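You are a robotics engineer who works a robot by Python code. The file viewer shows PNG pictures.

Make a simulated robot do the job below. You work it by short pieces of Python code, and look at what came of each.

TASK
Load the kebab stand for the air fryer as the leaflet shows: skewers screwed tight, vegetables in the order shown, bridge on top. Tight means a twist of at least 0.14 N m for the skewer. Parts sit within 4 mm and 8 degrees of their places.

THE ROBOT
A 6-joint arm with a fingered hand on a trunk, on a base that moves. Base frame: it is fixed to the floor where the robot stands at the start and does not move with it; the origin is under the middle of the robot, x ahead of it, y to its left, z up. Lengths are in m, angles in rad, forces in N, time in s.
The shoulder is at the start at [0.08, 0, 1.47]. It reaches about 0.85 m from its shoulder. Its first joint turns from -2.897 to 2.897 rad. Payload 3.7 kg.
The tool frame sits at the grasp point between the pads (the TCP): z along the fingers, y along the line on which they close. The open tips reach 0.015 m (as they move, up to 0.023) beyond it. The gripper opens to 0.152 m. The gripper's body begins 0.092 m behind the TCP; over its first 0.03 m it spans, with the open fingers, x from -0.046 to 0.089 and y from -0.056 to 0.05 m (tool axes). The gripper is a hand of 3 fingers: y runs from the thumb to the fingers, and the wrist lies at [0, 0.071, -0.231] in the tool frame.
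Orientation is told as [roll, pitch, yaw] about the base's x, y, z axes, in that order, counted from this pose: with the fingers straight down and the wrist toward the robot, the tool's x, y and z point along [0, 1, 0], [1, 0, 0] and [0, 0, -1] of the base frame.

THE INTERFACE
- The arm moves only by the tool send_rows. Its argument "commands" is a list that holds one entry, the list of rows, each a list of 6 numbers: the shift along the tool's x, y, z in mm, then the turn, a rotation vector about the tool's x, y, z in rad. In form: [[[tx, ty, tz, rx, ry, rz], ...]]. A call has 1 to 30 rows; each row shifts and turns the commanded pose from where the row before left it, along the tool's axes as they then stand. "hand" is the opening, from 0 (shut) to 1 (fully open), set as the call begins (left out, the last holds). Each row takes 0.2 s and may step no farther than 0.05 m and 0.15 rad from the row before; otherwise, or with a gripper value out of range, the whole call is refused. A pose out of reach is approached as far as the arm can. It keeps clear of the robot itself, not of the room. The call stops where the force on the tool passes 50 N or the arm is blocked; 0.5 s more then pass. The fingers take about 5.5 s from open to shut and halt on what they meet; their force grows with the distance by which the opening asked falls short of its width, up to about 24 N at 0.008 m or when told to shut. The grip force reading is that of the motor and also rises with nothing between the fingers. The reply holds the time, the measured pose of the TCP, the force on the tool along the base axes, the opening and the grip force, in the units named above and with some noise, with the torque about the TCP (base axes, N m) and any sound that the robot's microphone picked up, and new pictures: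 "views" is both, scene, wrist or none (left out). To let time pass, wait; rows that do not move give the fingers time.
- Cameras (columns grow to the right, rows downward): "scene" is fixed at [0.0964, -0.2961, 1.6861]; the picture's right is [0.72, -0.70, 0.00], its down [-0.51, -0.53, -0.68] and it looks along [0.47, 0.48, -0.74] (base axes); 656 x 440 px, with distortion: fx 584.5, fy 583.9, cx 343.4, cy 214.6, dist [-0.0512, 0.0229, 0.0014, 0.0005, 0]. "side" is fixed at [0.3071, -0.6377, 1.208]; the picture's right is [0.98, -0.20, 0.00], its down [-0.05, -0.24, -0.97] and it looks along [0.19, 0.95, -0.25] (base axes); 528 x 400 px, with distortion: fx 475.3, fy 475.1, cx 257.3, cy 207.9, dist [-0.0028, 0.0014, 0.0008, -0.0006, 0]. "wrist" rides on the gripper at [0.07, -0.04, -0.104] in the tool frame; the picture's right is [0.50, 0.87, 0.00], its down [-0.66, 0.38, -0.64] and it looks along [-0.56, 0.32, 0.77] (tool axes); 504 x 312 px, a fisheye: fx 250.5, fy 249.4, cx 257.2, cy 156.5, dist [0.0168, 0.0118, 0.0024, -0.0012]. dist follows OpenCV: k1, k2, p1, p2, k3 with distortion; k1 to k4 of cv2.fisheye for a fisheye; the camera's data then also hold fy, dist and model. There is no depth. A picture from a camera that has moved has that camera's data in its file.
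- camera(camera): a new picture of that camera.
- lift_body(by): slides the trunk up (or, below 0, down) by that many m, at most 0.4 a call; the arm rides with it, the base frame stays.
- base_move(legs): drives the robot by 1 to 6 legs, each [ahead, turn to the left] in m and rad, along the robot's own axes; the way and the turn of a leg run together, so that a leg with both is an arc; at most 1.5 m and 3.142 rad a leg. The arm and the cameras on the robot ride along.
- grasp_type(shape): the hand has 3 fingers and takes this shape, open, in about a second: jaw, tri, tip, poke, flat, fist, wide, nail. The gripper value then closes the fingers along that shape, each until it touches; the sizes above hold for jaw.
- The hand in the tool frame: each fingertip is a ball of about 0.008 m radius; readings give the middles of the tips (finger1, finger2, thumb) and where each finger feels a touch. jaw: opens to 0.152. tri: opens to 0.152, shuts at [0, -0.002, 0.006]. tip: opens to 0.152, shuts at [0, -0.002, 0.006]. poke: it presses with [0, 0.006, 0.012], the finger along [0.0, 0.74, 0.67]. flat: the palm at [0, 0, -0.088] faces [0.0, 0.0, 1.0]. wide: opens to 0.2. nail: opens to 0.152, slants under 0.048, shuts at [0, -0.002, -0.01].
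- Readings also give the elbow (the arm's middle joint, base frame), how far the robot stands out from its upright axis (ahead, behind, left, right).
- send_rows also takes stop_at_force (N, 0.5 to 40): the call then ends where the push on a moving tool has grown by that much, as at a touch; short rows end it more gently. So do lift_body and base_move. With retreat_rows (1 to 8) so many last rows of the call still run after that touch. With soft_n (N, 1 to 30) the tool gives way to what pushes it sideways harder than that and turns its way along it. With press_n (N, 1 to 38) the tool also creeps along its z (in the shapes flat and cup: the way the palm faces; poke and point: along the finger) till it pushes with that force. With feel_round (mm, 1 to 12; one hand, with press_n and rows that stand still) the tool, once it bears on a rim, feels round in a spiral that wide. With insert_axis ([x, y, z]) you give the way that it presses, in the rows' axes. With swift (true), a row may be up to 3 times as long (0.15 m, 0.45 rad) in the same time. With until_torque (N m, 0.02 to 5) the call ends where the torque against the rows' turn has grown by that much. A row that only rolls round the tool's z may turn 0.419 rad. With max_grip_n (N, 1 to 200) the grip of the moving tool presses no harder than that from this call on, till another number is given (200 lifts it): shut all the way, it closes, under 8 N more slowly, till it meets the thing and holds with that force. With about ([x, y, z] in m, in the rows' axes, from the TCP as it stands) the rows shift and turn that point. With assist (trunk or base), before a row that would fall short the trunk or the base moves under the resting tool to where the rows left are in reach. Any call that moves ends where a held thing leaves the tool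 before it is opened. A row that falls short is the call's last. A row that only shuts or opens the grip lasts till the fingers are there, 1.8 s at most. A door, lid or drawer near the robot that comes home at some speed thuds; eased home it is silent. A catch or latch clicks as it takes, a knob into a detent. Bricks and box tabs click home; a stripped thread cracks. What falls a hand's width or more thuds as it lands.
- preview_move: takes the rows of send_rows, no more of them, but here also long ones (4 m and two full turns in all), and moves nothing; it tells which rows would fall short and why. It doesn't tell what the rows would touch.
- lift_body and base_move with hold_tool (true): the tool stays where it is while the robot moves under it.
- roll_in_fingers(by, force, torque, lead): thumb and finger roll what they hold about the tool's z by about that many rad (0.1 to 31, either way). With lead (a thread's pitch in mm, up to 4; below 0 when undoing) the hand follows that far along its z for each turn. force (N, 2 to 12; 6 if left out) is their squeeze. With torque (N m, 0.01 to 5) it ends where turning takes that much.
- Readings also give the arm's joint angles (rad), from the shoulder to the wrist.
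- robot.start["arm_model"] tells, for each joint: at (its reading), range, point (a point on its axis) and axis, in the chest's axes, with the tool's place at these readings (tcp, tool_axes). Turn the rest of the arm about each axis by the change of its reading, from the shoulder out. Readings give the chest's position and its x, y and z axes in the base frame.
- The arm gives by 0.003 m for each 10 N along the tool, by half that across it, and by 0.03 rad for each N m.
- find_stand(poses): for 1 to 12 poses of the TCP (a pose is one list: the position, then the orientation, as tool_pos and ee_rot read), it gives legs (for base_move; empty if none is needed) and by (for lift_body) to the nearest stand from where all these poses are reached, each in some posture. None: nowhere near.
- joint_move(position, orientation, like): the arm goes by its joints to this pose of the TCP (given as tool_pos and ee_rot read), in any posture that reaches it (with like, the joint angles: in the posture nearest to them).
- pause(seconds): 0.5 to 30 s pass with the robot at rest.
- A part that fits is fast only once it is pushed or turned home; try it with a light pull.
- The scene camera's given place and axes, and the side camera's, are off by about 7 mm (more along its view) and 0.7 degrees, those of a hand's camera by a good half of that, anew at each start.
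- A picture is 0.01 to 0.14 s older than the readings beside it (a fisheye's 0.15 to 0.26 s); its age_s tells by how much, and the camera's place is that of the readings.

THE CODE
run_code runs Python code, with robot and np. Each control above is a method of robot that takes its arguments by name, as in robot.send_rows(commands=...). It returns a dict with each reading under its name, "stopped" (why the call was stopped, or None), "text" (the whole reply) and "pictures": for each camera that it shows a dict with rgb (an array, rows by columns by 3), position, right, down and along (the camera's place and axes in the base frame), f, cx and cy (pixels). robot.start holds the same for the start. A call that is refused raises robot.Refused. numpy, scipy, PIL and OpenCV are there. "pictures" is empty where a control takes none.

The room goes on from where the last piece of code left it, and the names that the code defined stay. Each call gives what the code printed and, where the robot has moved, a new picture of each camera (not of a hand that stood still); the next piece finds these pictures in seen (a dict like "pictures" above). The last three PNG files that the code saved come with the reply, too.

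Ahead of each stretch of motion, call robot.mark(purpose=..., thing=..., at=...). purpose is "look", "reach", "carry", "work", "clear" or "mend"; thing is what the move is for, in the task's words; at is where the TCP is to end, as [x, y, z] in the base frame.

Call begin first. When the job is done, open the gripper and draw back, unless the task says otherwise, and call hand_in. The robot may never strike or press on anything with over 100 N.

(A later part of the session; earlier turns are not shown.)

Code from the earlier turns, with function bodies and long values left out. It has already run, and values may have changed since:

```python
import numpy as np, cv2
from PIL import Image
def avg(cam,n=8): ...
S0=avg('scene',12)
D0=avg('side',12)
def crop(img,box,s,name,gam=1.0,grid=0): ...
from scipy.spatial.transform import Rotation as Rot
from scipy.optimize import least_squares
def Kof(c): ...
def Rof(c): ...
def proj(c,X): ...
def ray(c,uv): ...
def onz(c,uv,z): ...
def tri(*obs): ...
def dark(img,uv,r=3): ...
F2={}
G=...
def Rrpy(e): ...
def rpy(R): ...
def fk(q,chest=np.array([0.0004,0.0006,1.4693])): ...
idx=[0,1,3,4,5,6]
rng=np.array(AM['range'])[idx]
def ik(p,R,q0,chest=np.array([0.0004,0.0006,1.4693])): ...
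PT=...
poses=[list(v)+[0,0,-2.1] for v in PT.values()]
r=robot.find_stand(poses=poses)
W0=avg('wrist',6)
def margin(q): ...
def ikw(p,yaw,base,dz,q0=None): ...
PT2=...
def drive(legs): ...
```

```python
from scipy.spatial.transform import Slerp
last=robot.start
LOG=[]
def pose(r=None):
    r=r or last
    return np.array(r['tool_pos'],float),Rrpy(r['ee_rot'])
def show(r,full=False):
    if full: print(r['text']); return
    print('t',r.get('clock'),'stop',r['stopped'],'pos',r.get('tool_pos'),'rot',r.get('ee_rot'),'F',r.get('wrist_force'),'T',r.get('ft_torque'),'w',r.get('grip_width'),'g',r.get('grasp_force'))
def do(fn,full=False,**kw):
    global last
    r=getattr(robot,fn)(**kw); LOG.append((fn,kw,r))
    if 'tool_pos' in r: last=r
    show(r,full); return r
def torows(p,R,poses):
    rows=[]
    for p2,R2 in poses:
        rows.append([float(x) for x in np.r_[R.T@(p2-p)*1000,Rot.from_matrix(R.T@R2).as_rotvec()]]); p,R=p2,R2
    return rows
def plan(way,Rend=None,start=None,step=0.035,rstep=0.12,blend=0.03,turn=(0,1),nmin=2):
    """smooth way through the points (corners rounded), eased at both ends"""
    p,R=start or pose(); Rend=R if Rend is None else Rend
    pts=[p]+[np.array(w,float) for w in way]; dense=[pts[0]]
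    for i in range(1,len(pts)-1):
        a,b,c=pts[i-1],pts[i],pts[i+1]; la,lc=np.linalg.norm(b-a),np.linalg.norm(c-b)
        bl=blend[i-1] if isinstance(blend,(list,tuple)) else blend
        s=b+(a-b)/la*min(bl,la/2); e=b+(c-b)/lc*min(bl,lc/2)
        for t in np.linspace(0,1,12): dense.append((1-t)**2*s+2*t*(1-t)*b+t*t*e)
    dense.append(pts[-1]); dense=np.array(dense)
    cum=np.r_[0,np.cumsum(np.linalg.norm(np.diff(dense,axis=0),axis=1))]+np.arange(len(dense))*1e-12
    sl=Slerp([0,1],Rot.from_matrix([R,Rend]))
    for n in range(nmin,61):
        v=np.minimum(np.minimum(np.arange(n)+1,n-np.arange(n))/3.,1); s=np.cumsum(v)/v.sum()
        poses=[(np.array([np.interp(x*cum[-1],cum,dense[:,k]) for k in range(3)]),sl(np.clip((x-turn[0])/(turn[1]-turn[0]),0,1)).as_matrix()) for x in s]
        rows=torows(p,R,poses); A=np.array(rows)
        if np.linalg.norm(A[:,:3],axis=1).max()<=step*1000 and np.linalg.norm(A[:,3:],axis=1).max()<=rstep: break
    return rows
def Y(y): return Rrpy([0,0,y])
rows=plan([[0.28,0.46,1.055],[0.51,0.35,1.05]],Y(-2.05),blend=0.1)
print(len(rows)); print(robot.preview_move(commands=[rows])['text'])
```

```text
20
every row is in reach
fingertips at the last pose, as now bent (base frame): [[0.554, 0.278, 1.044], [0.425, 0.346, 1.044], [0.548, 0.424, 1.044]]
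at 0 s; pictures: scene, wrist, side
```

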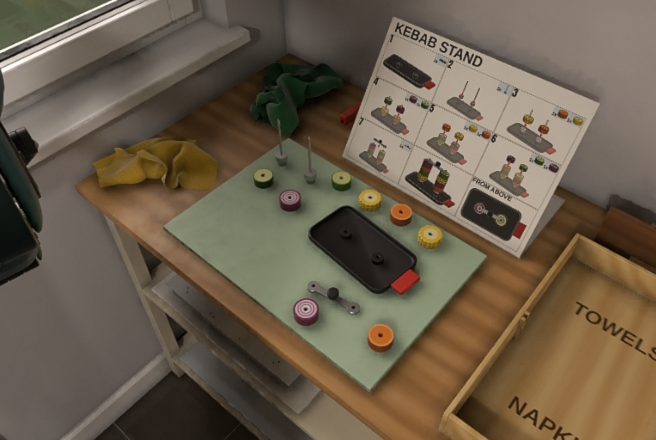

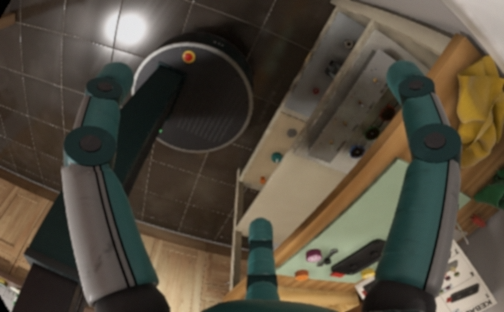

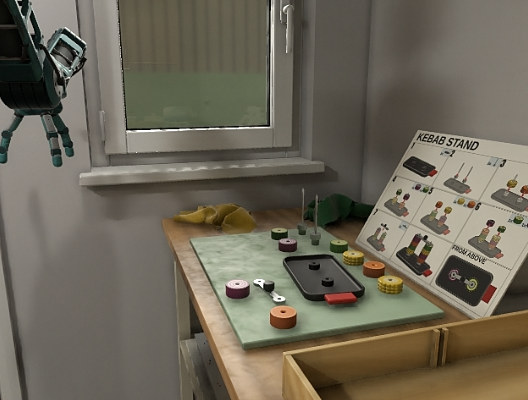

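```python
robot.mark(purpose='reach',thing='first skewer',at=[0.645,0.363,0.888])
do('grasp_type',shape='tip',full=True)
rows=plan([[0.28,0.46,1.055],[0.51,0.35,1.05]],Y(-2.05),blend=0.1)
do('send_rows',commands=[rows],hand=0.33,full=True)
V={}
def snap(name,n=5,cams=('scene','side','wrist')):
    V[name]={c:avg(c,n) for c in cams}; V[name]['last']=last; return V[name]
V['0']={'scene':S0,'side':D0,'wrist':W0,'last':robot.start}
v=snap('1'); print({a:b for a,b in v['wrist'].items() if a not in('rgb','read')}); print(v['wrist']['read'].keys())
crop(v['wrist']['rgb'],(0,0,504,312),3,'a.png',0.8,50);
```

```text
clock: 0.9
tool_pos: [0.0505, 0.4823, 1.055]
ee_rot: [0.0, 0.0, 0.001]
wrist_force: [-0.1, -0.5, 0.2]
ft_torque: [0.02, 0.01, -0.02]
grip_width: 0.152
grasp_force: 0.1
shape: tip
fingertips: [[0.0724, 0.0423, 0.0058], [-0.0729, 0.0422, 0.0064], [-0.0003, -0.0844, 0.0054]]
joint angles: [-1.487, 0.63, 0.0, 1.346, 0.754, -1.93, 1.78]
elbow: [0.1004, 0.2288, 1.2154]
trunk travel left (down, up): [-0.83, 0.01]
robot x, y, heading: [0.0022, -0.0021, -0.0]
stands out: [0.268, 0.268, 0.578, 0.304]
chest position: [0.0004, 0.0007, 1.4693]
chest axes: [[1.0, 0.0, 0.0], [0.0, 1.0, -0.0002], [0.0, 0.0002, 1.0]]
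clock: 5.3
tool_pos: [0.5098, 0.3492, 1.0496]
ee_rot: [-0.004, -0.001, -2.052]
wrist_force: [0.3, -0.2, 0.6]
ft_torque: [-0.02, 0.01, 0.04]
grip_width: 0.0499
grasp_force: 0.1
shape: tip
fingertips: [[0.0298, 0.017, 0.0056], [-0.0285, 0.0168, 0.0054], [-0.0001, -0.034, 0.0065]]
joint angles: [-0.621, 0.642, 0.0, 1.3, 0.307, -1.312, 2.693]
elbow: [0.2685, 0.1341, 1.2191]
joints allow a turn about the tool's z of: [0.175, -1.396]
trunk travel left (down, up): [-0.83, 0.01]
robot x, y, heading: [0.0022, -0.0021, -0.0]
stands out: [0.62, 0.268, 0.419, 0.304]
chest position: [0.0006, 0.0006, 1.4693]
chest axes: [[1.0, 0.0, -0.0002], [0.0, 1.0, -0.0001], [0.0002, 0.0001, 1.0]]
{'position': array([0.5908, 0.3516, 1.1526]), 'right': array([ 0.0432, -0.9991, -0.0015]), 'down': array([-0.7634, -0.034 ,  0.6449]), 'along': array([-0.6444, -0.0268, -0.7642]), 'f': 250.5, 'cx': 257.2, 'cy': 156.5, 'fy': 249.4, 'dist': array([ 0.0168,  0.0118,  0.0024, -0.0012]), 'model': 'fisheye', 'age_s': 0.155}
dict_keys(['stopped', 'text', 'taken', 'pictures'])
at 5 s; pictures: scene, wrist, side, a.png
```

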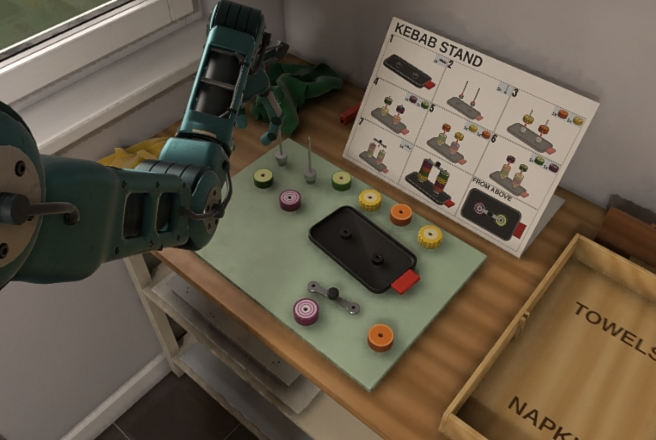

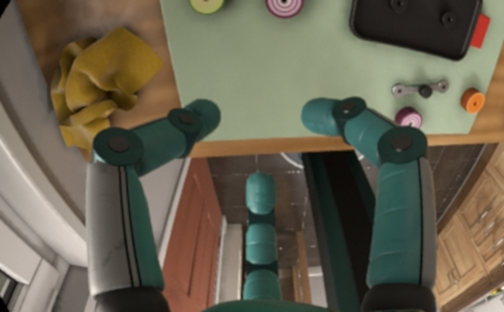

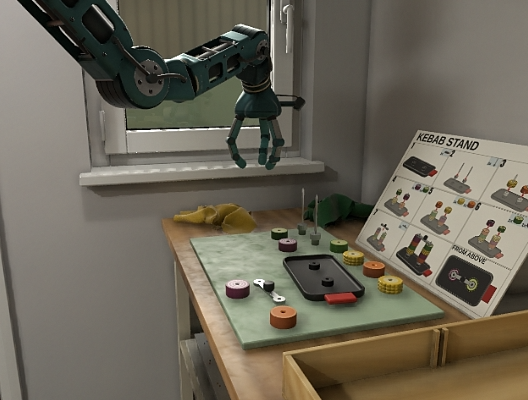

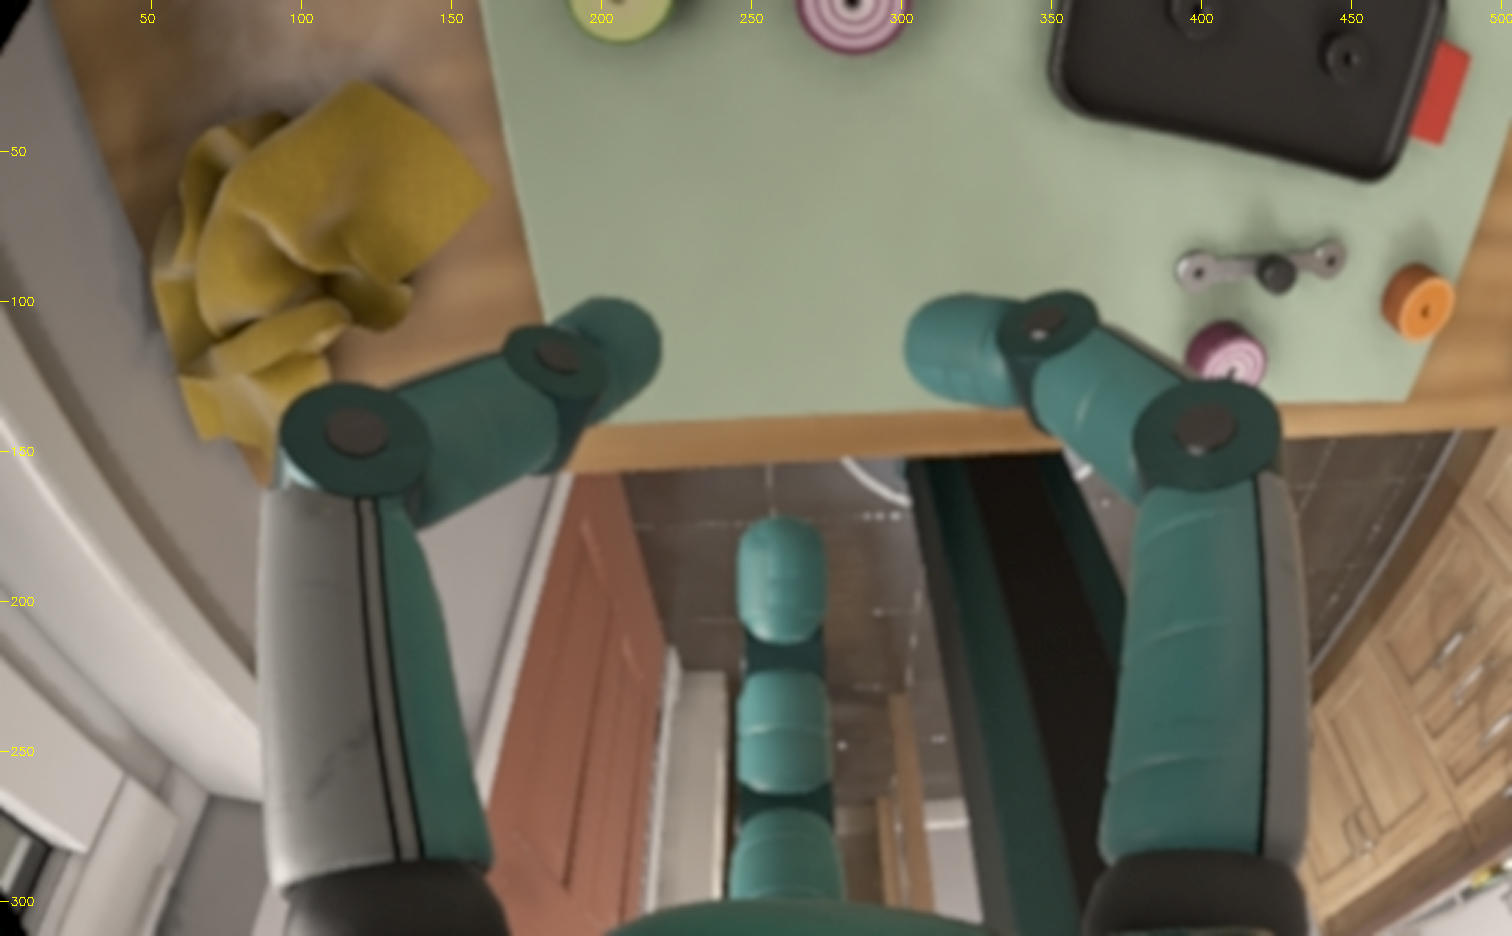

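```python
robot.mark(purpose='reach',thing='first skewer',at=[0.645,0.363,0.888])
r=do('base_move',legs=[[0,1.3],[0.115,-0.6]],hold_tool=True,full=True)
if r['stopped'] is None:
    r=do('lift_body',by=-0.12,hold_tool=True,full=True)
v=snap('2'); print({a:b for a,b in v['scene'].items() if a not in('rgb','read')})
crop(v['side']['rgb'],(205,60,335,250),6,'a.png',0.7,10);
```

```text
clock: 21.2
tool_pos: [0.5097, 0.3495, 1.0498]
ee_rot: [-0.001, 0.001, -2.057]
wrist_force: [0.6, 1.1, -0.9]
ft_torque: [-0.01, 0.0, -0.01]
grip_width: 0.0499
grasp_force: 0.0
shape: tip
fingertips: [[0.0298, 0.017, 0.0056], [-0.0285, 0.0168, 0.0054], [-0.0001, -0.034, 0.0065]]
joint angles: [0.29, 0.332, 0.0, 1.854, 0.428, -1.611, 2.587]
elbow: [0.2602, 0.1999, 1.1569]
trunk travel left (down, up): [-0.83, 0.01]
robot x, y, heading: [0.0647, 0.093, 0.675]
stands out: [0.598, 0.268, 0.304, 0.304]
chest position: [0.0637, 0.0944, 1.4703]
chest axes: [[0.7817, 0.6237, -0.0001], [-0.6237, 0.7817, -0.0001], [0.0, 0.0001, 1.0]]
clock: 23.6
tool_pos: [0.51, 0.3486, 1.0502]
ee_rot: [-0.001, 0.001, -2.057]
wrist_force: [-0.2, -0.1, -0.7]
ft_torque: [0.03, 0.03, 0.01]
grip_width: 0.0499
grasp_force: 0.1
shape: tip
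fingertips: [[0.0298, 0.017, 0.0056], [-0.0285, 0.0168, 0.0054], [-0.0001, -0.034, 0.0065]]
joint angles: [0.29, 0.553, 0.0, 2.028, 0.466, -1.969, 2.761]
elbow: [0.3199, 0.2252, 1.0755]
trunk travel left (down, up): [-0.71, 0.13]
robot x, y, heading: [0.0647, 0.0929, 0.675]
stands out: [0.598, 0.268, 0.304, 0.304]
chest position: [0.0642, 0.0949, 1.3499]
chest axes: [[0.7812, 0.6242, -0.0001], [-0.6242, 0.7812, 0.0], [0.0001, 0.0, 1.0]]
{'position': array([ 0.0964, -0.2961,  1.6861]), 'right': array([ 0.7166, -0.6974,  0.    ]), 'down': array([-0.5141, -0.5282, -0.6758]), 'along': array([ 0.4713,  0.4843, -0.7371]), 'f': 584.5, 'cx': 343.4, 'cy': 214.6, 'fy': 583.9, 'dist': array([-0.0512,  0.0229,  0.0014,  0.0005,  0.    ]), 'model': 'radial', 'age_s': 0.126}
at 24 s; pictures: scene, wrist, side, a.png
```

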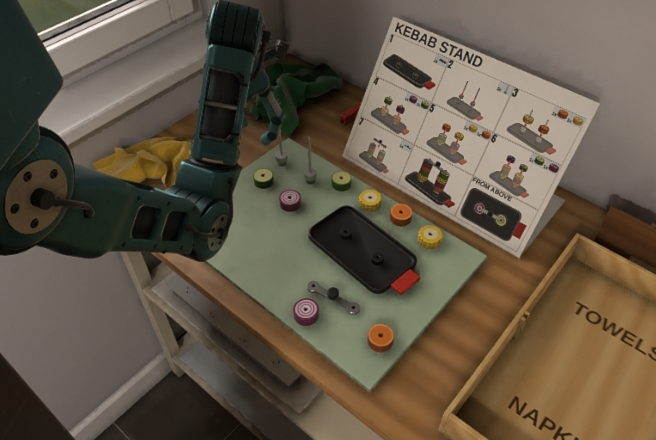

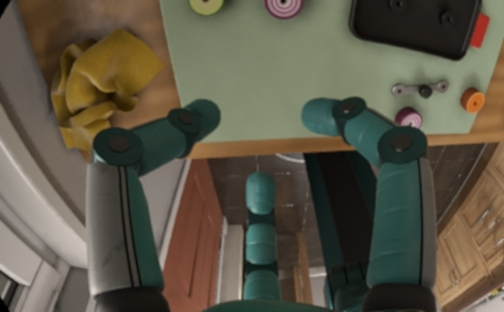

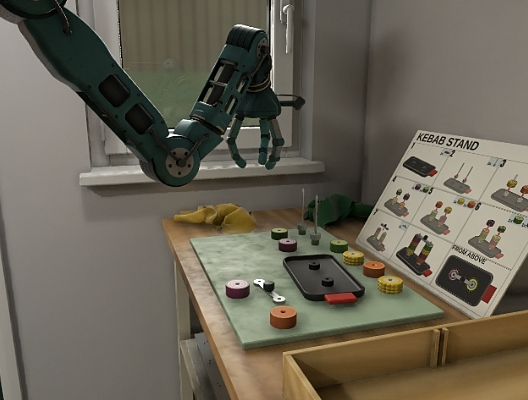

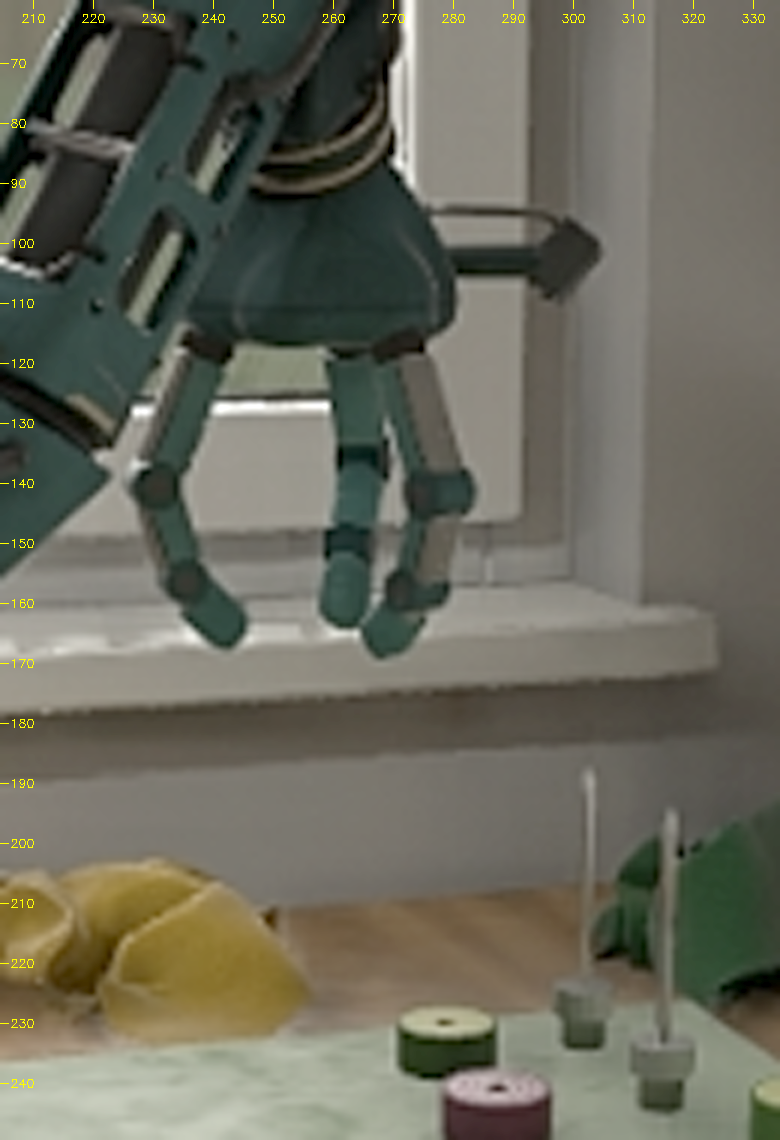

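```python
def tipsw(r):
    p,R=pose(r); return np.array(r['fingertips'])@R.T+p
def overlay(c,box,s,name,balls=(),pts=(),curves=(),gam=0.75,grid=10,img=None):
    im=crop(c['rgb'] if img is None else img,box,s,name,gam,grid)
    T=lambda uv:tuple(int(round(x*16)) for x in (np.array(uv)-box[:2]+.5)*s-.5)
    for X,rad in balls:
        d=np.array(X)-c['position']; L=np.linalg.norm(d); d/=L; a=np.cross(d,[0,0,1.]); a/=np.linalg.norm(a); b=np.cross(d,a)
        th=np.linspace(0,2*np.pi,28)[:,None]; 
        for uv in proj(c,X+rad*(np.cos(th)*a+np.sin(th)*b)): cv2.circle(im,T(uv),16,(255,0,0),-1,cv2.LINE_AA,4)
    for X in pts: cv2.circle(im,T(proj(c,X)[0]),32,(255,0,0),-1,cv2.LINE_AA,4)
    for C in curves:
        for uv in proj(c,C): cv2.circle(im,T(uv),14,(255,0,0),-1,cv2.LINE_AA,4)
    Image.fromarray(im).save(name); return im
def circ(X,r,n=36):
    th=np.linspace(0,2*np.pi,n,endpoint=False); return np.array(X)+np.c_[r*np.cos(th),r*np.sin(th),0*th]
def hcat(ims,name):
    h=max(i.shape[0] for i in ims); Image.fromarray(np.hstack([np.pad(i,((0,h-i.shape[0]),(0,4),(0,0))) for i in ims])).save(name)
B=lambda n:[(x,0.008) for x in tipsw(V[n]['last'])]
i1=overlay(V['2']['side'],(230,145,285,180),10,'t.png',B('2')); i2=overlay(V['0']['side'],(0,135,80,175),8,'t.png',B('0')); i3=overlay(V['2']['scene'],(240,105,290,155),10,'t.png',B('2'))
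hcat([i1,i2,i3],'a.png')
overlay(V['2']['wrist'],(170,85,350,225),7,'b.png',B('2'));
overlay(V['0']['wrist'],(80,50,440,260),4,'c.png',B('0'));
for n in '02':
    for c in ['side','scene','wrist']: print(n,c,proj(V[n][c],tipsw(V[n]['last'])).round(1).tolist())
for k in F2: print(k,proj(V['2']['wrist'],tri((S0,F2[k][0]),(D0,F2[k][1]))[0]))
for n in '012':
    p,R=pose(V[n]['last']); c=V[n]['wrist']; print(R.T@(c['position']-p),(Rof(c)@R).round(4).tolist())
```

```text
0 side [[69.1, 156.6], [56.9, 166.4], [1.9, 162.7]]
0 scene [[-44.7, 203.9], [-7.6, 257.5], [-118.6, 277.7]]
0 wrist [[403.2, 79.1], [259.0, 228.8], [113.5, 78.8]]
2 side [[269.9, 168.3], [243.3, 166.9], [262.7, 164.4]]
2 scene [[271.7, 146.6], [237.0, 153.0], [248.7, 131.5]]
2 wrist [[315.2, 115.0], [257.5, 184.3], [199.5, 114.9]]
zuc1 [[182.967   -4.2316]]
oni1 [[263.2955  -4.5507]]
zuc2 [[ 300.6279 -102.3779]]
corn1 [[377.2227 -88.3418]]
car1 [[432.3997 -81.351 ]]
corn2 [[478.8625 -57.4156]]
oni2 [[402.6161 124.0858]]
car2 [[470.7157 102.6077]]
bossA [[386.9716  -2.3479]]
bossB [[442.2699  15.2608]]
brA [[390.2778  89.5517]]
brB [[437.4139  85.5277]]
[ 0.0701 -0.0419 -0.1031] [[0.499, 0.8666, -0.0014], [-0.6643, 0.3815, -0.6428], [-0.5565, 0.3217, 0.766]]
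[ 0.0703 -0.0395 -0.1033] [[0.5007, 0.8656, 0.0003], [-0.6636, 0.3841, -0.6419], [-0.5558, 0.3212, 0.7668]]
[ 0.0701 -0.0407 -0.1031] [[0.5004, 0.8658, -0.0022], [-0.6635, 0.3818, -0.6434], [-0.5562, 0.3234, 0.7655]]
at 24 s; pictures: a.png, b.png, c.png
```

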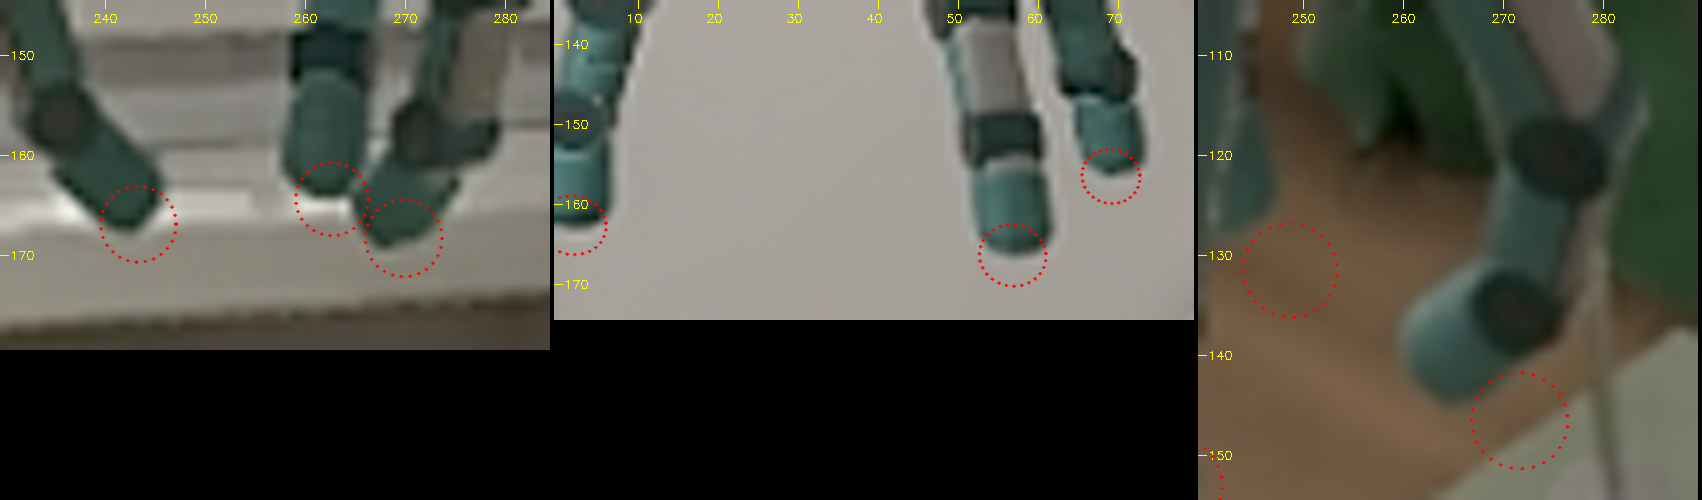

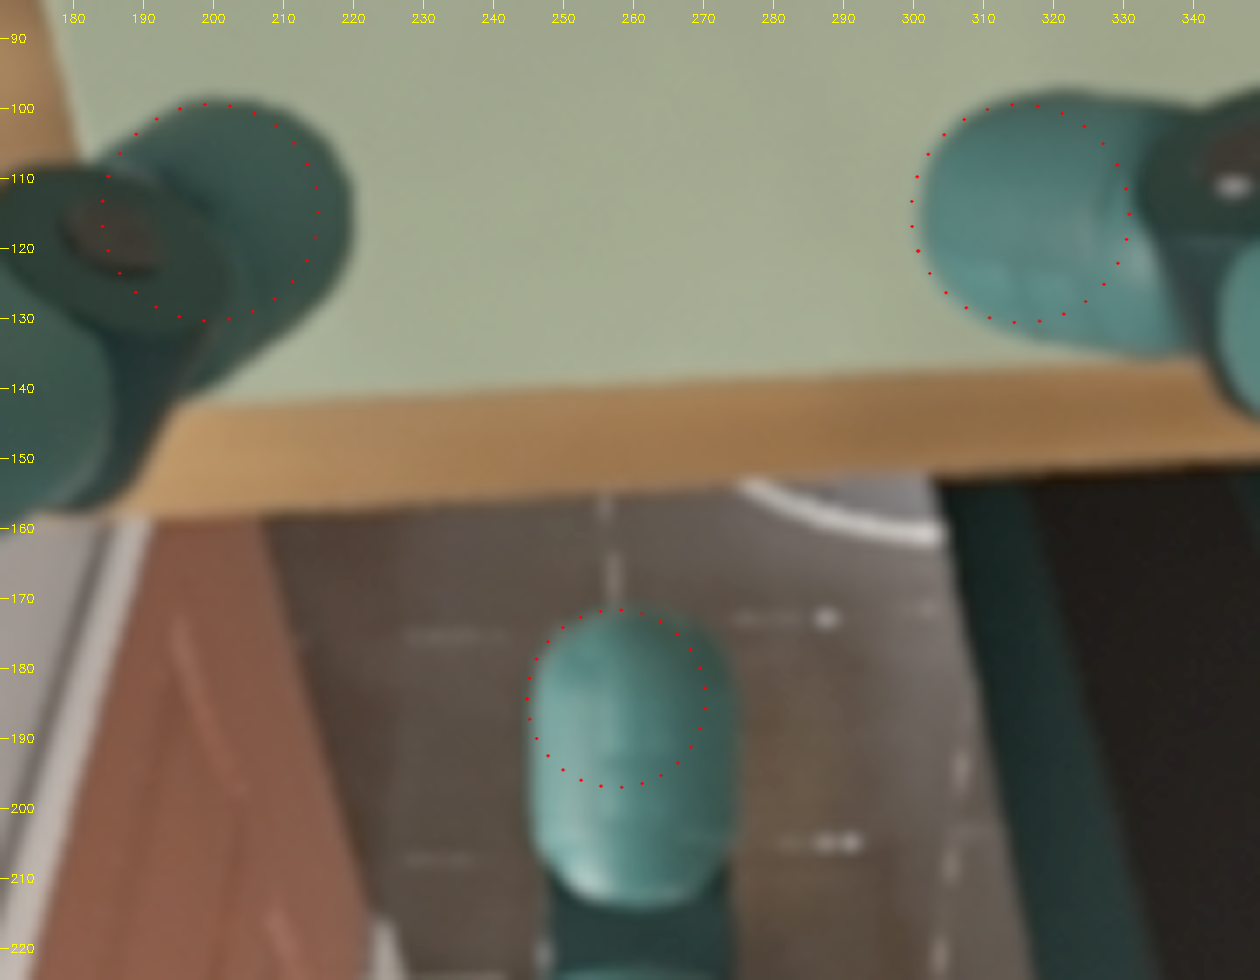

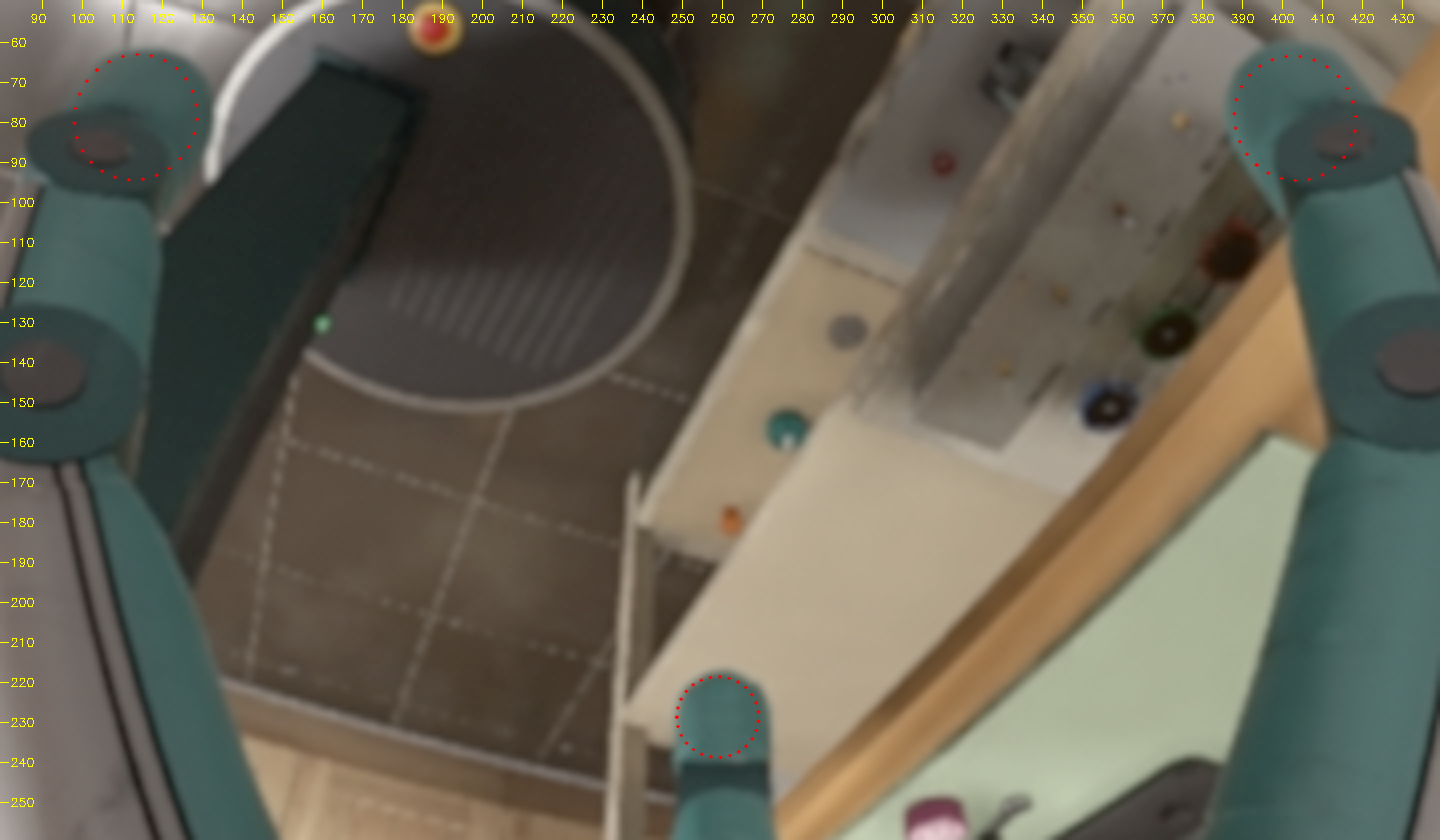

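```python
WP=np.array([0.0701,-0.0405,-0.1035]); WR=np.array([[0.5,0.8660,0],[-0.6634,0.3830,-0.6428],[-0.5567,0.3214,0.7660]])
OBS=[]  # (view,cam,point,uv,sigma)
for k,(a,b) in F2.items(): OBS+= [('0','scene',k,a,0.25),('0','side',k,b,0.3)]
for k,(a,b) in G.items(): OBS+= [('0','scene',k,a,0.6),('0','side',k,b,0.6)]
TIP=[('2','side',0,(268.8,165.0),.7),('2','side',1,(242.0,163.4),.7),('2','side',2,(262.0,160.2),.7),('0','side',0,(69,152.8),.7),('0','side',1,(56.9,162.2),.7),('0','side',2,(2.0,158.7),.9),('2','scene',0,(265,139.5),.7),
('2','wrist',0,(318,115),1.5),('2','wrist',1,(260,185.5),1.2),('2','wrist',2,(203,115.5),1.5),('0','wrist',0,(403.5,77.5),2),('0','wrist',1,(260,229),1.2),('0','wrist',2,(115.5,79),2)]
for n in '12':
    for k,uv in {'bossA':(398.5,4),'bossB':(448,19.5),'brA':(399,90.5),'brB':(443,86),'car2':(474.5,103)}.items():
        u=dark(V[n]['wrist']['rgb'],uv,3); print(n,k,u); OBS.append((n,'wrist',k,u,0.4))
OBS.append(('2','wrist','oni1',(282.8,1.0),1.0))
CAL={}
def mkcam(n,c,cal=None,r=None):
    cal=cal or CAL; d=cal[c]
    if c=='wrist':
        q=dict(V[n]['wrist']) if n in V else dict(W0); p,R=pose(r or V[n]['last'])
        e=cal.get('v'+str(n),np.zeros(6)); p=p+e[:3]; R=Rot.from_rotvec(e[3:]).as_matrix()@R
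        q['position']=p+R@(WP+d[:3]); M=WR@Rot.from_rotvec(d[3:]).as_matrix().T@R.T
    else:
        b=S0 if c=='scene' else D0; q=dict(V[n][c]) if n in V and c in V[n] else dict(b)
        q['position']=b['position']+d[:3]; M=Rof(b)@Rot.from_rotvec(d[3:]).as_matrix().T
    q['right'],q['down'],q['along']=M; return q
PTS={k:tri((S0,a),(D0,b))[0] for k,(a,b) in {**F2,**G}.items()}
VEG=['zuc1','oni1','zuc2','corn1','car1','corn2','oni2','car2']
KNOWN=[]  # (point, axis, value, sigma)
def bundle(verbose=True):
    global CAL
    views=sorted({o[0] for o in OBS if o[1]=='wrist'}); blocks=['scene','side','wrist']+['v'+n for n in views]; names=list(PTS)
    def un(x): return {b:x[6*i:6*i+6] for i,b in enumerate(blocks)},{k:x[6*len(blocks)+3*i:6*len(blocks)+3*i+3] for i,k in enumerate(names)}
    def f(x,rep=False):
        cal,P=un(x); cc={}; out=[]
        def C(n,c):
            key=(n,c) if c=='wrist' else c
            if key not in cc: cc[key]=mkcam(n,c,cal)
            return cc[key]
        for n,c,k,uv,s in OBS:
            e=proj(C(n,c),P[k])[0]-uv; out+=list(e/s)
            if rep and np.abs(e/s).max()>1.8: print('  res',n,c,k,e.round(2))
        for n,c,i,uv,s in TIP:
            e=proj(mkcam(n,c,{k:v for k,v in cal.items() if k[0]!='v'}),tipsw(V[n]['last'])[i])[0]-uv; out+=list(e/s)
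            if rep and np.abs(e/s).max()>1.5: print('  tip',n,c,i,e.round(2))
        for b in blocks:
            sp,sr=(0.006,0.009) if b in('scene','side') else (0.003,0.005) if b=='wrist' else (0.0005,0.0015)
            out+=list(cal[b][:3]/sp)+list(cal[b][3:]/sr)
        z=np.array([P[k][2] for k in VEG]); out+=list((z-z.mean())/0.0004)
        out+=[(P['bossA'][2]-P['bossB'][2])/0.0002,(P['brA'][2]-P['brB'][2])/0.0002,(P['tip1'][2]-P['tip2'][2])/0.0002,(P['col1'][2]-P['col2'][2])/0.0002]
        out+=list((P['tip1']-P['col1'])[:2]/0.001)+list((P['tip2']-P['col2'])[:2]/0.001)
        out+=[(np.linalg.norm(P['bossA']-P['bossB'])-np.linalg.norm(P['brA']-P['brB']))/0.0002]
        for k,a,val,s in KNOWN: out.append((P[k][a]-val)/s)
        return np.array(out)
    x0=np.concatenate([CAL.get(b,np.zeros(6)) for b in blocks]+[PTS[k] for k in names])
    s=least_squares(f,x0,x_scale=0.001,loss='soft_l1',f_scale=2); CAL,P=un(s.x); PTS.update(P)
    sd=un(np.sqrt(np.diag(np.linalg.pinv(s.jac.T@s.jac))))
    if verbose:
        f(s.x,True); print('rms',np.sqrt(np.mean(s.fun**2)))
        for b in blocks: print(b,CAL[b],sd[0][b])
        for k in names: print(k,PTS[k],(sd[1][k]*1000).round(1))
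bundle()
crop(V['2']['wrist']['rgb'],(180,0,504,140),5,'a.png',0.7,10);
```

```text
1 bossA [398.4998   3.0147]
1 bossB [448.5595  19.1877]
1 brA [399.1449  90.5766]
1 brB [443.2679  86.691 ]
1 car2 [474.5145 103.5383]
2 bossA [397.5952   3.4221]
2 bossB [447.9849  18.902 ]
2 brA [398.9518  90.7782]
2 brB [443.1142  86.4083]
2 car2 [474.5915 103.2342]
rms 0.3870405755157303
scene [ 0.0048  0.0009 -0.0103 -0.0104 -0.0012 -0.0019] [0.0036 0.0041 0.0043 0.0041 0.0044 0.0032]
side [ 0.0019 -0.0053 -0.0002 -0.007   0.003   0.0006] [0.0033 0.0024 0.0024 0.0022 0.002  0.0029]
wrist [-0.0004 -0.002  -0.0008 -0.0021  0.0053  0.0028] [0.0008 0.0006 0.0008 0.0035 0.0039 0.003 ]
v1 [-0.0001 -0.0001  0.0001 -0.0004  0.0001 -0.0001] [0.0004 0.0004 0.0005 0.0013 0.0014 0.0014]
v2 [ 0.0002  0.0001  0.     -0.     -0.0003 -0.    ] [0.0004 0.0004 0.0005 0.0013 0.0014 0.0013]
zuc1 [0.5734 0.4083 0.8706] [1.  1.5 1.2]
oni1 [0.5722 0.3251 0.8706] [0.9 1.1 1.2]
zuc2 [0.6803 0.2955 0.8706] [1.2 1.4 1.2]
corn1 [0.6824 0.2189 0.8708] [1.2 1.4 1.2]
car1 [0.6967 0.1529 0.8707] [1.3 1.5 1.2]
corn2 [0.6952 0.0799 0.8706] [1.4 1.5 1.2]
oni2 [0.4261 0.117  0.8706] [1.  1.2 1.2]
car2 [ 0.4781 -0.0006  0.8704] [1.3 1.4 1.2]
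bossA [0.5896 0.1908 0.8688] [0.9 0.9 1.1]
bossB [0.5887 0.1112 0.8689] [1.  1.1 1.1]
brA [0.4722 0.1489 0.8583] [1.  1.  1.1]
brB [0.4904 0.0713 0.8582] [1.1 1.2 1.1]
tip1 [0.6352 0.4232 0.969 ] [1.5 2.2 1.5]
tip2 [0.6432 0.3448 0.969 ] [1.4 2.  1.5]
col1 [0.635  0.4233 0.8778] [1.5 2.2 1.7]
col2 [0.6429 0.3448 0.8778] [1.4 2.  1.7]
matNE [0.6969 0.4773 0.8527] [2.4 3.8 2.7]
at 24 s; pictures: a.png
```

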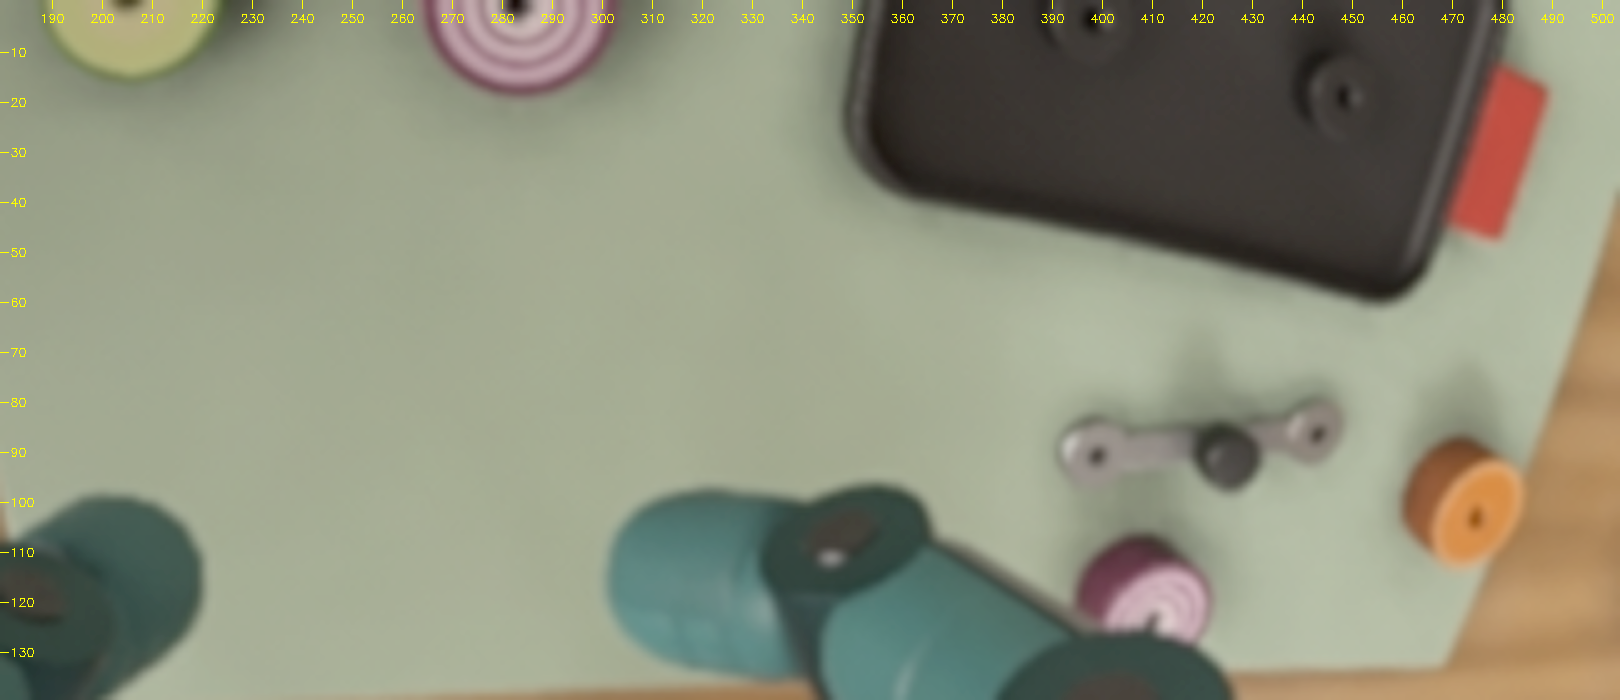

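```python
def go(way,yaw=None,R=None,hand=None,full=False,pk={},**kw):
    Rend=R if R is not None else (Y(yaw) if yaw is not None else None)
    rows=plan(way,Rend,**pk)
    if hand is not None: kw['hand']=hand
    return do('send_rows',commands=[rows],full=full,**kw)
robot.mark(purpose='reach',thing='first skewer',at=[0.643,0.345,0.880])
go([[0.643,0.345,1.03],[0.643,0.345,0.975]],yaw=-2.1,pk=dict(blend=0.04,step=0.03),full=True)
v=snap('3')
overlay(mkcam('3','wrist'),(0,0,504,312),3,'a.png',pts=list(PTS.values()),grid=50);
```

```text
clock: 25.6
tool_pos: [0.642, 0.3448, 0.9738]
ee_rot: [-0.004, -0.002, -2.096]
wrist_force: [0.8, -0.2, 0.2]
ft_torque: [0.01, -0.01, 0.03]
grip_width: 0.0499
grasp_force: 0.2
shape: tip
fingertips: [[0.0298, 0.017, 0.0056], [-0.0285, 0.0168, 0.0054], [-0.0001, -0.034, 0.0065]]
joint angles: [0.391, 0.721, 0.0, 1.325, 0.463, -1.508, 2.48]
elbow: [0.3704, 0.2153, 1.1145]
joints allow a turn about the tool's z of: [0.524, -1.396]
trunk travel left (down, up): [-0.71, 0.13]
robot x, y, heading: [0.0647, 0.0929, 0.675]
stands out: [0.697, 0.268, 0.304, 0.304]
chest position: [0.0644, 0.0948, 1.3499]
chest axes: [[0.7812, 0.6243, -0.0002], [-0.6243, 0.7812, 0.0002], [0.0003, 0.0, 1.0]]
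at 26 s; pictures: scene, wrist, side, a.png
```

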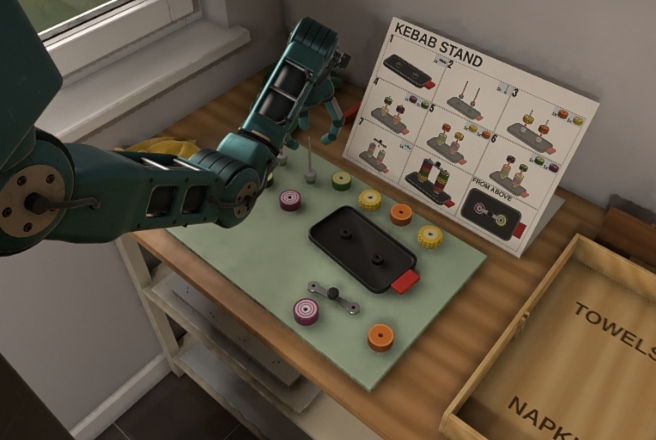

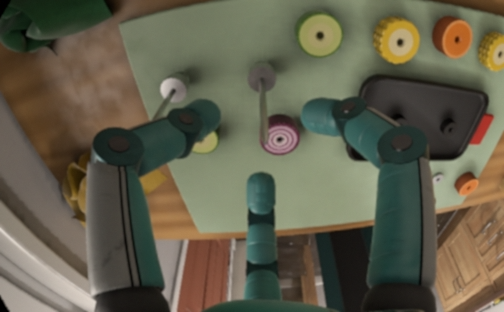

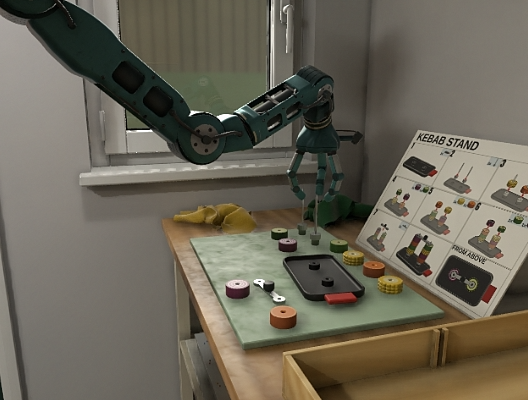

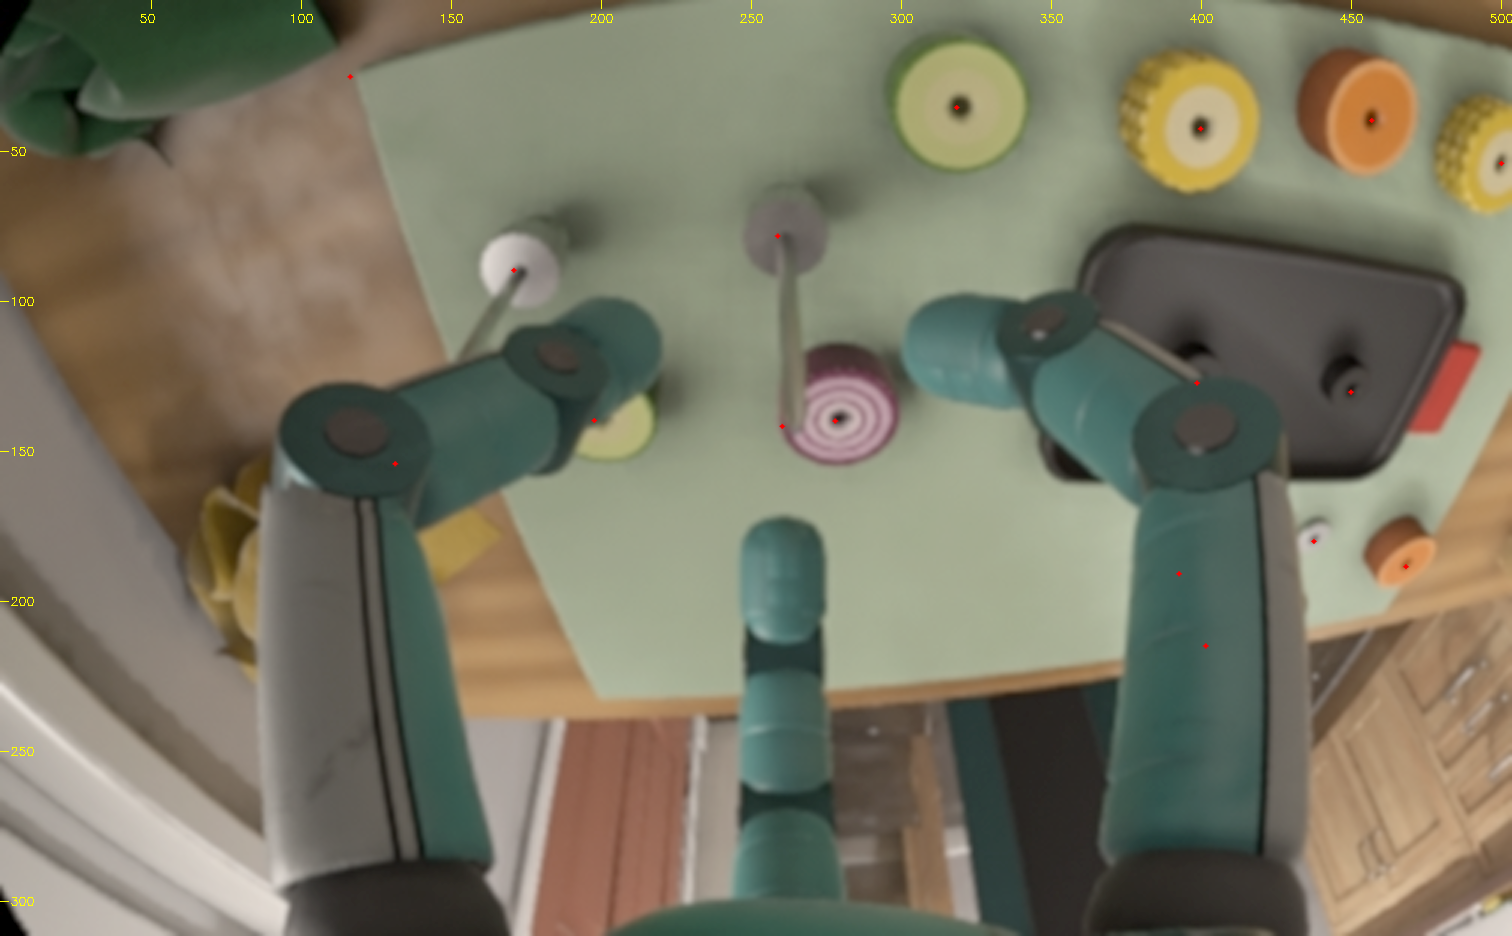

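```python
def addholes(n,keys,s=0.4):
    c=mkcam(n,'wrist')
    for k in keys:
        uv=proj(c,PTS[k])[0]; rr=int(np.clip(round(0.0052*250/np.linalg.norm(PTS[k]-c['position'])),3,12))
        u=dark(c['rgb'],uv,rr); print(n,k,u.round(1),(u-uv).round(1)); OBS.append((n,'wrist',k,u,s))
addholes('3',['zuc2','corn1','car1','oni1','bossB','car2'])
OBS+=[('3','wrist','col1',(172.6,89.3),0.4),('3','wrist','col2',(261.6,78.0),0.4),('3','wrist','matNE',(118,25),1.0)]
bundle()
i1=overlay(mkcam('3','wrist'),(235,55,305,160),9,'t.png',pts=[PTS['tip2']],curves=[circ(PTS['col2'],0.012)])
i2=overlay(mkcam('3','side'),(280,145,350,250),9,'t.png',B('3'),pts=[PTS['tip2']],curves=[circ(PTS['col2'],0.012,16),circ(PTS['col2']-[0,0,0.012],0.012,16),circ(pose()[0]+[0,0,.092],0.04)])
hcat([i1,i2],'a.png')
overlay(mkcam('3','scene'),(285,100,355,195),9,'b.png',B('3'),pts=[PTS['tip2']]);
```

```text
3 zuc2 [319.5  35.1] [ 1.1 -0.2]
3 corn1 [399.6  41.9] [-0.2 -0.5]
3 car1 [456.5  39.3] [-0.3 -0.4]
3 oni1 [279.2 139. ] [ 1.3 -0.9]
3 bossB [449.9 129.4] [ 0.  -0.8]
3 car2 [468.2 187.6] [ 0.  -0.8]
rms 0.3975083019368318
scene [ 0.004   0.0015 -0.0095 -0.0115 -0.0007 -0.0035] [0.0031 0.0034 0.0038 0.0034 0.0038 0.0027]
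side [ 0.0009 -0.0064 -0.0003 -0.007   0.0036 -0.0004] [0.003  0.0019 0.0022 0.002  0.0019 0.0026]
wrist [-0.0002 -0.002  -0.0012 -0.0021  0.0053  0.004 ] [0.0007 0.0006 0.0007 0.0026 0.0033 0.0028]
v1 [-0.0001 -0.0001  0.0001 -0.0002  0.0001 -0.    ] [0.0004 0.0004 0.0005 0.0013 0.0014 0.0013]
v2 [ 0.0002  0.     -0.0001  0.0002 -0.0003  0.0001] [0.0004 0.0004 0.0005 0.0013 0.0014 0.0013]
v3 [-0.0001  0.0002  0.0004 -0.0004  0.0002 -0.0003] [0.0004 0.0005 0.0005 0.0013 0.0014 0.0013]
zuc1 [0.5735 0.4076 0.87  ] [0.8 1.2 0.9]
oni1 [0.5723 0.3242 0.87  ] [0.7 0.7 0.9]
zuc2 [0.6803 0.2945 0.8701] [0.7 0.7 0.9]
corn1 [0.6825 0.2184 0.8701] [0.8 0.8 0.9]
car1 [0.6966 0.1522 0.8701] [0.9 1.  0.9]
corn2 [0.6951 0.079  0.87  ] [1.1 1.2 1. ]
oni2 [0.4259 0.1166 0.8701] [1.  1.1 0.9]
car2 [ 0.4778 -0.0013  0.8699] [1.2 1.2 0.9]
bossA [0.5896 0.1902 0.8682] [0.8 0.8 0.9]
bossB [0.5886 0.1105 0.8683] [0.9 0.9 0.9]
brA [0.472  0.1484 0.8578] [0.9 0.8 0.9]
brB [0.4901 0.0707 0.8578] [1.  1.  0.9]
tip1 [0.6351 0.422  0.9689] [1.  1.2 1.1]
tip2 [0.6429 0.343  0.9689] [1.  1.1 1.1]
col1 [0.635  0.4221 0.8777] [0.8 0.9 1. ]
col2 [0.6427 0.3427 0.8777] [0.7 0.7 1. ]
matNE [0.6969 0.4761 0.8524] [1.1 1.7 1.9]
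at 26 s; pictures: t.png, a.png, b.png
```

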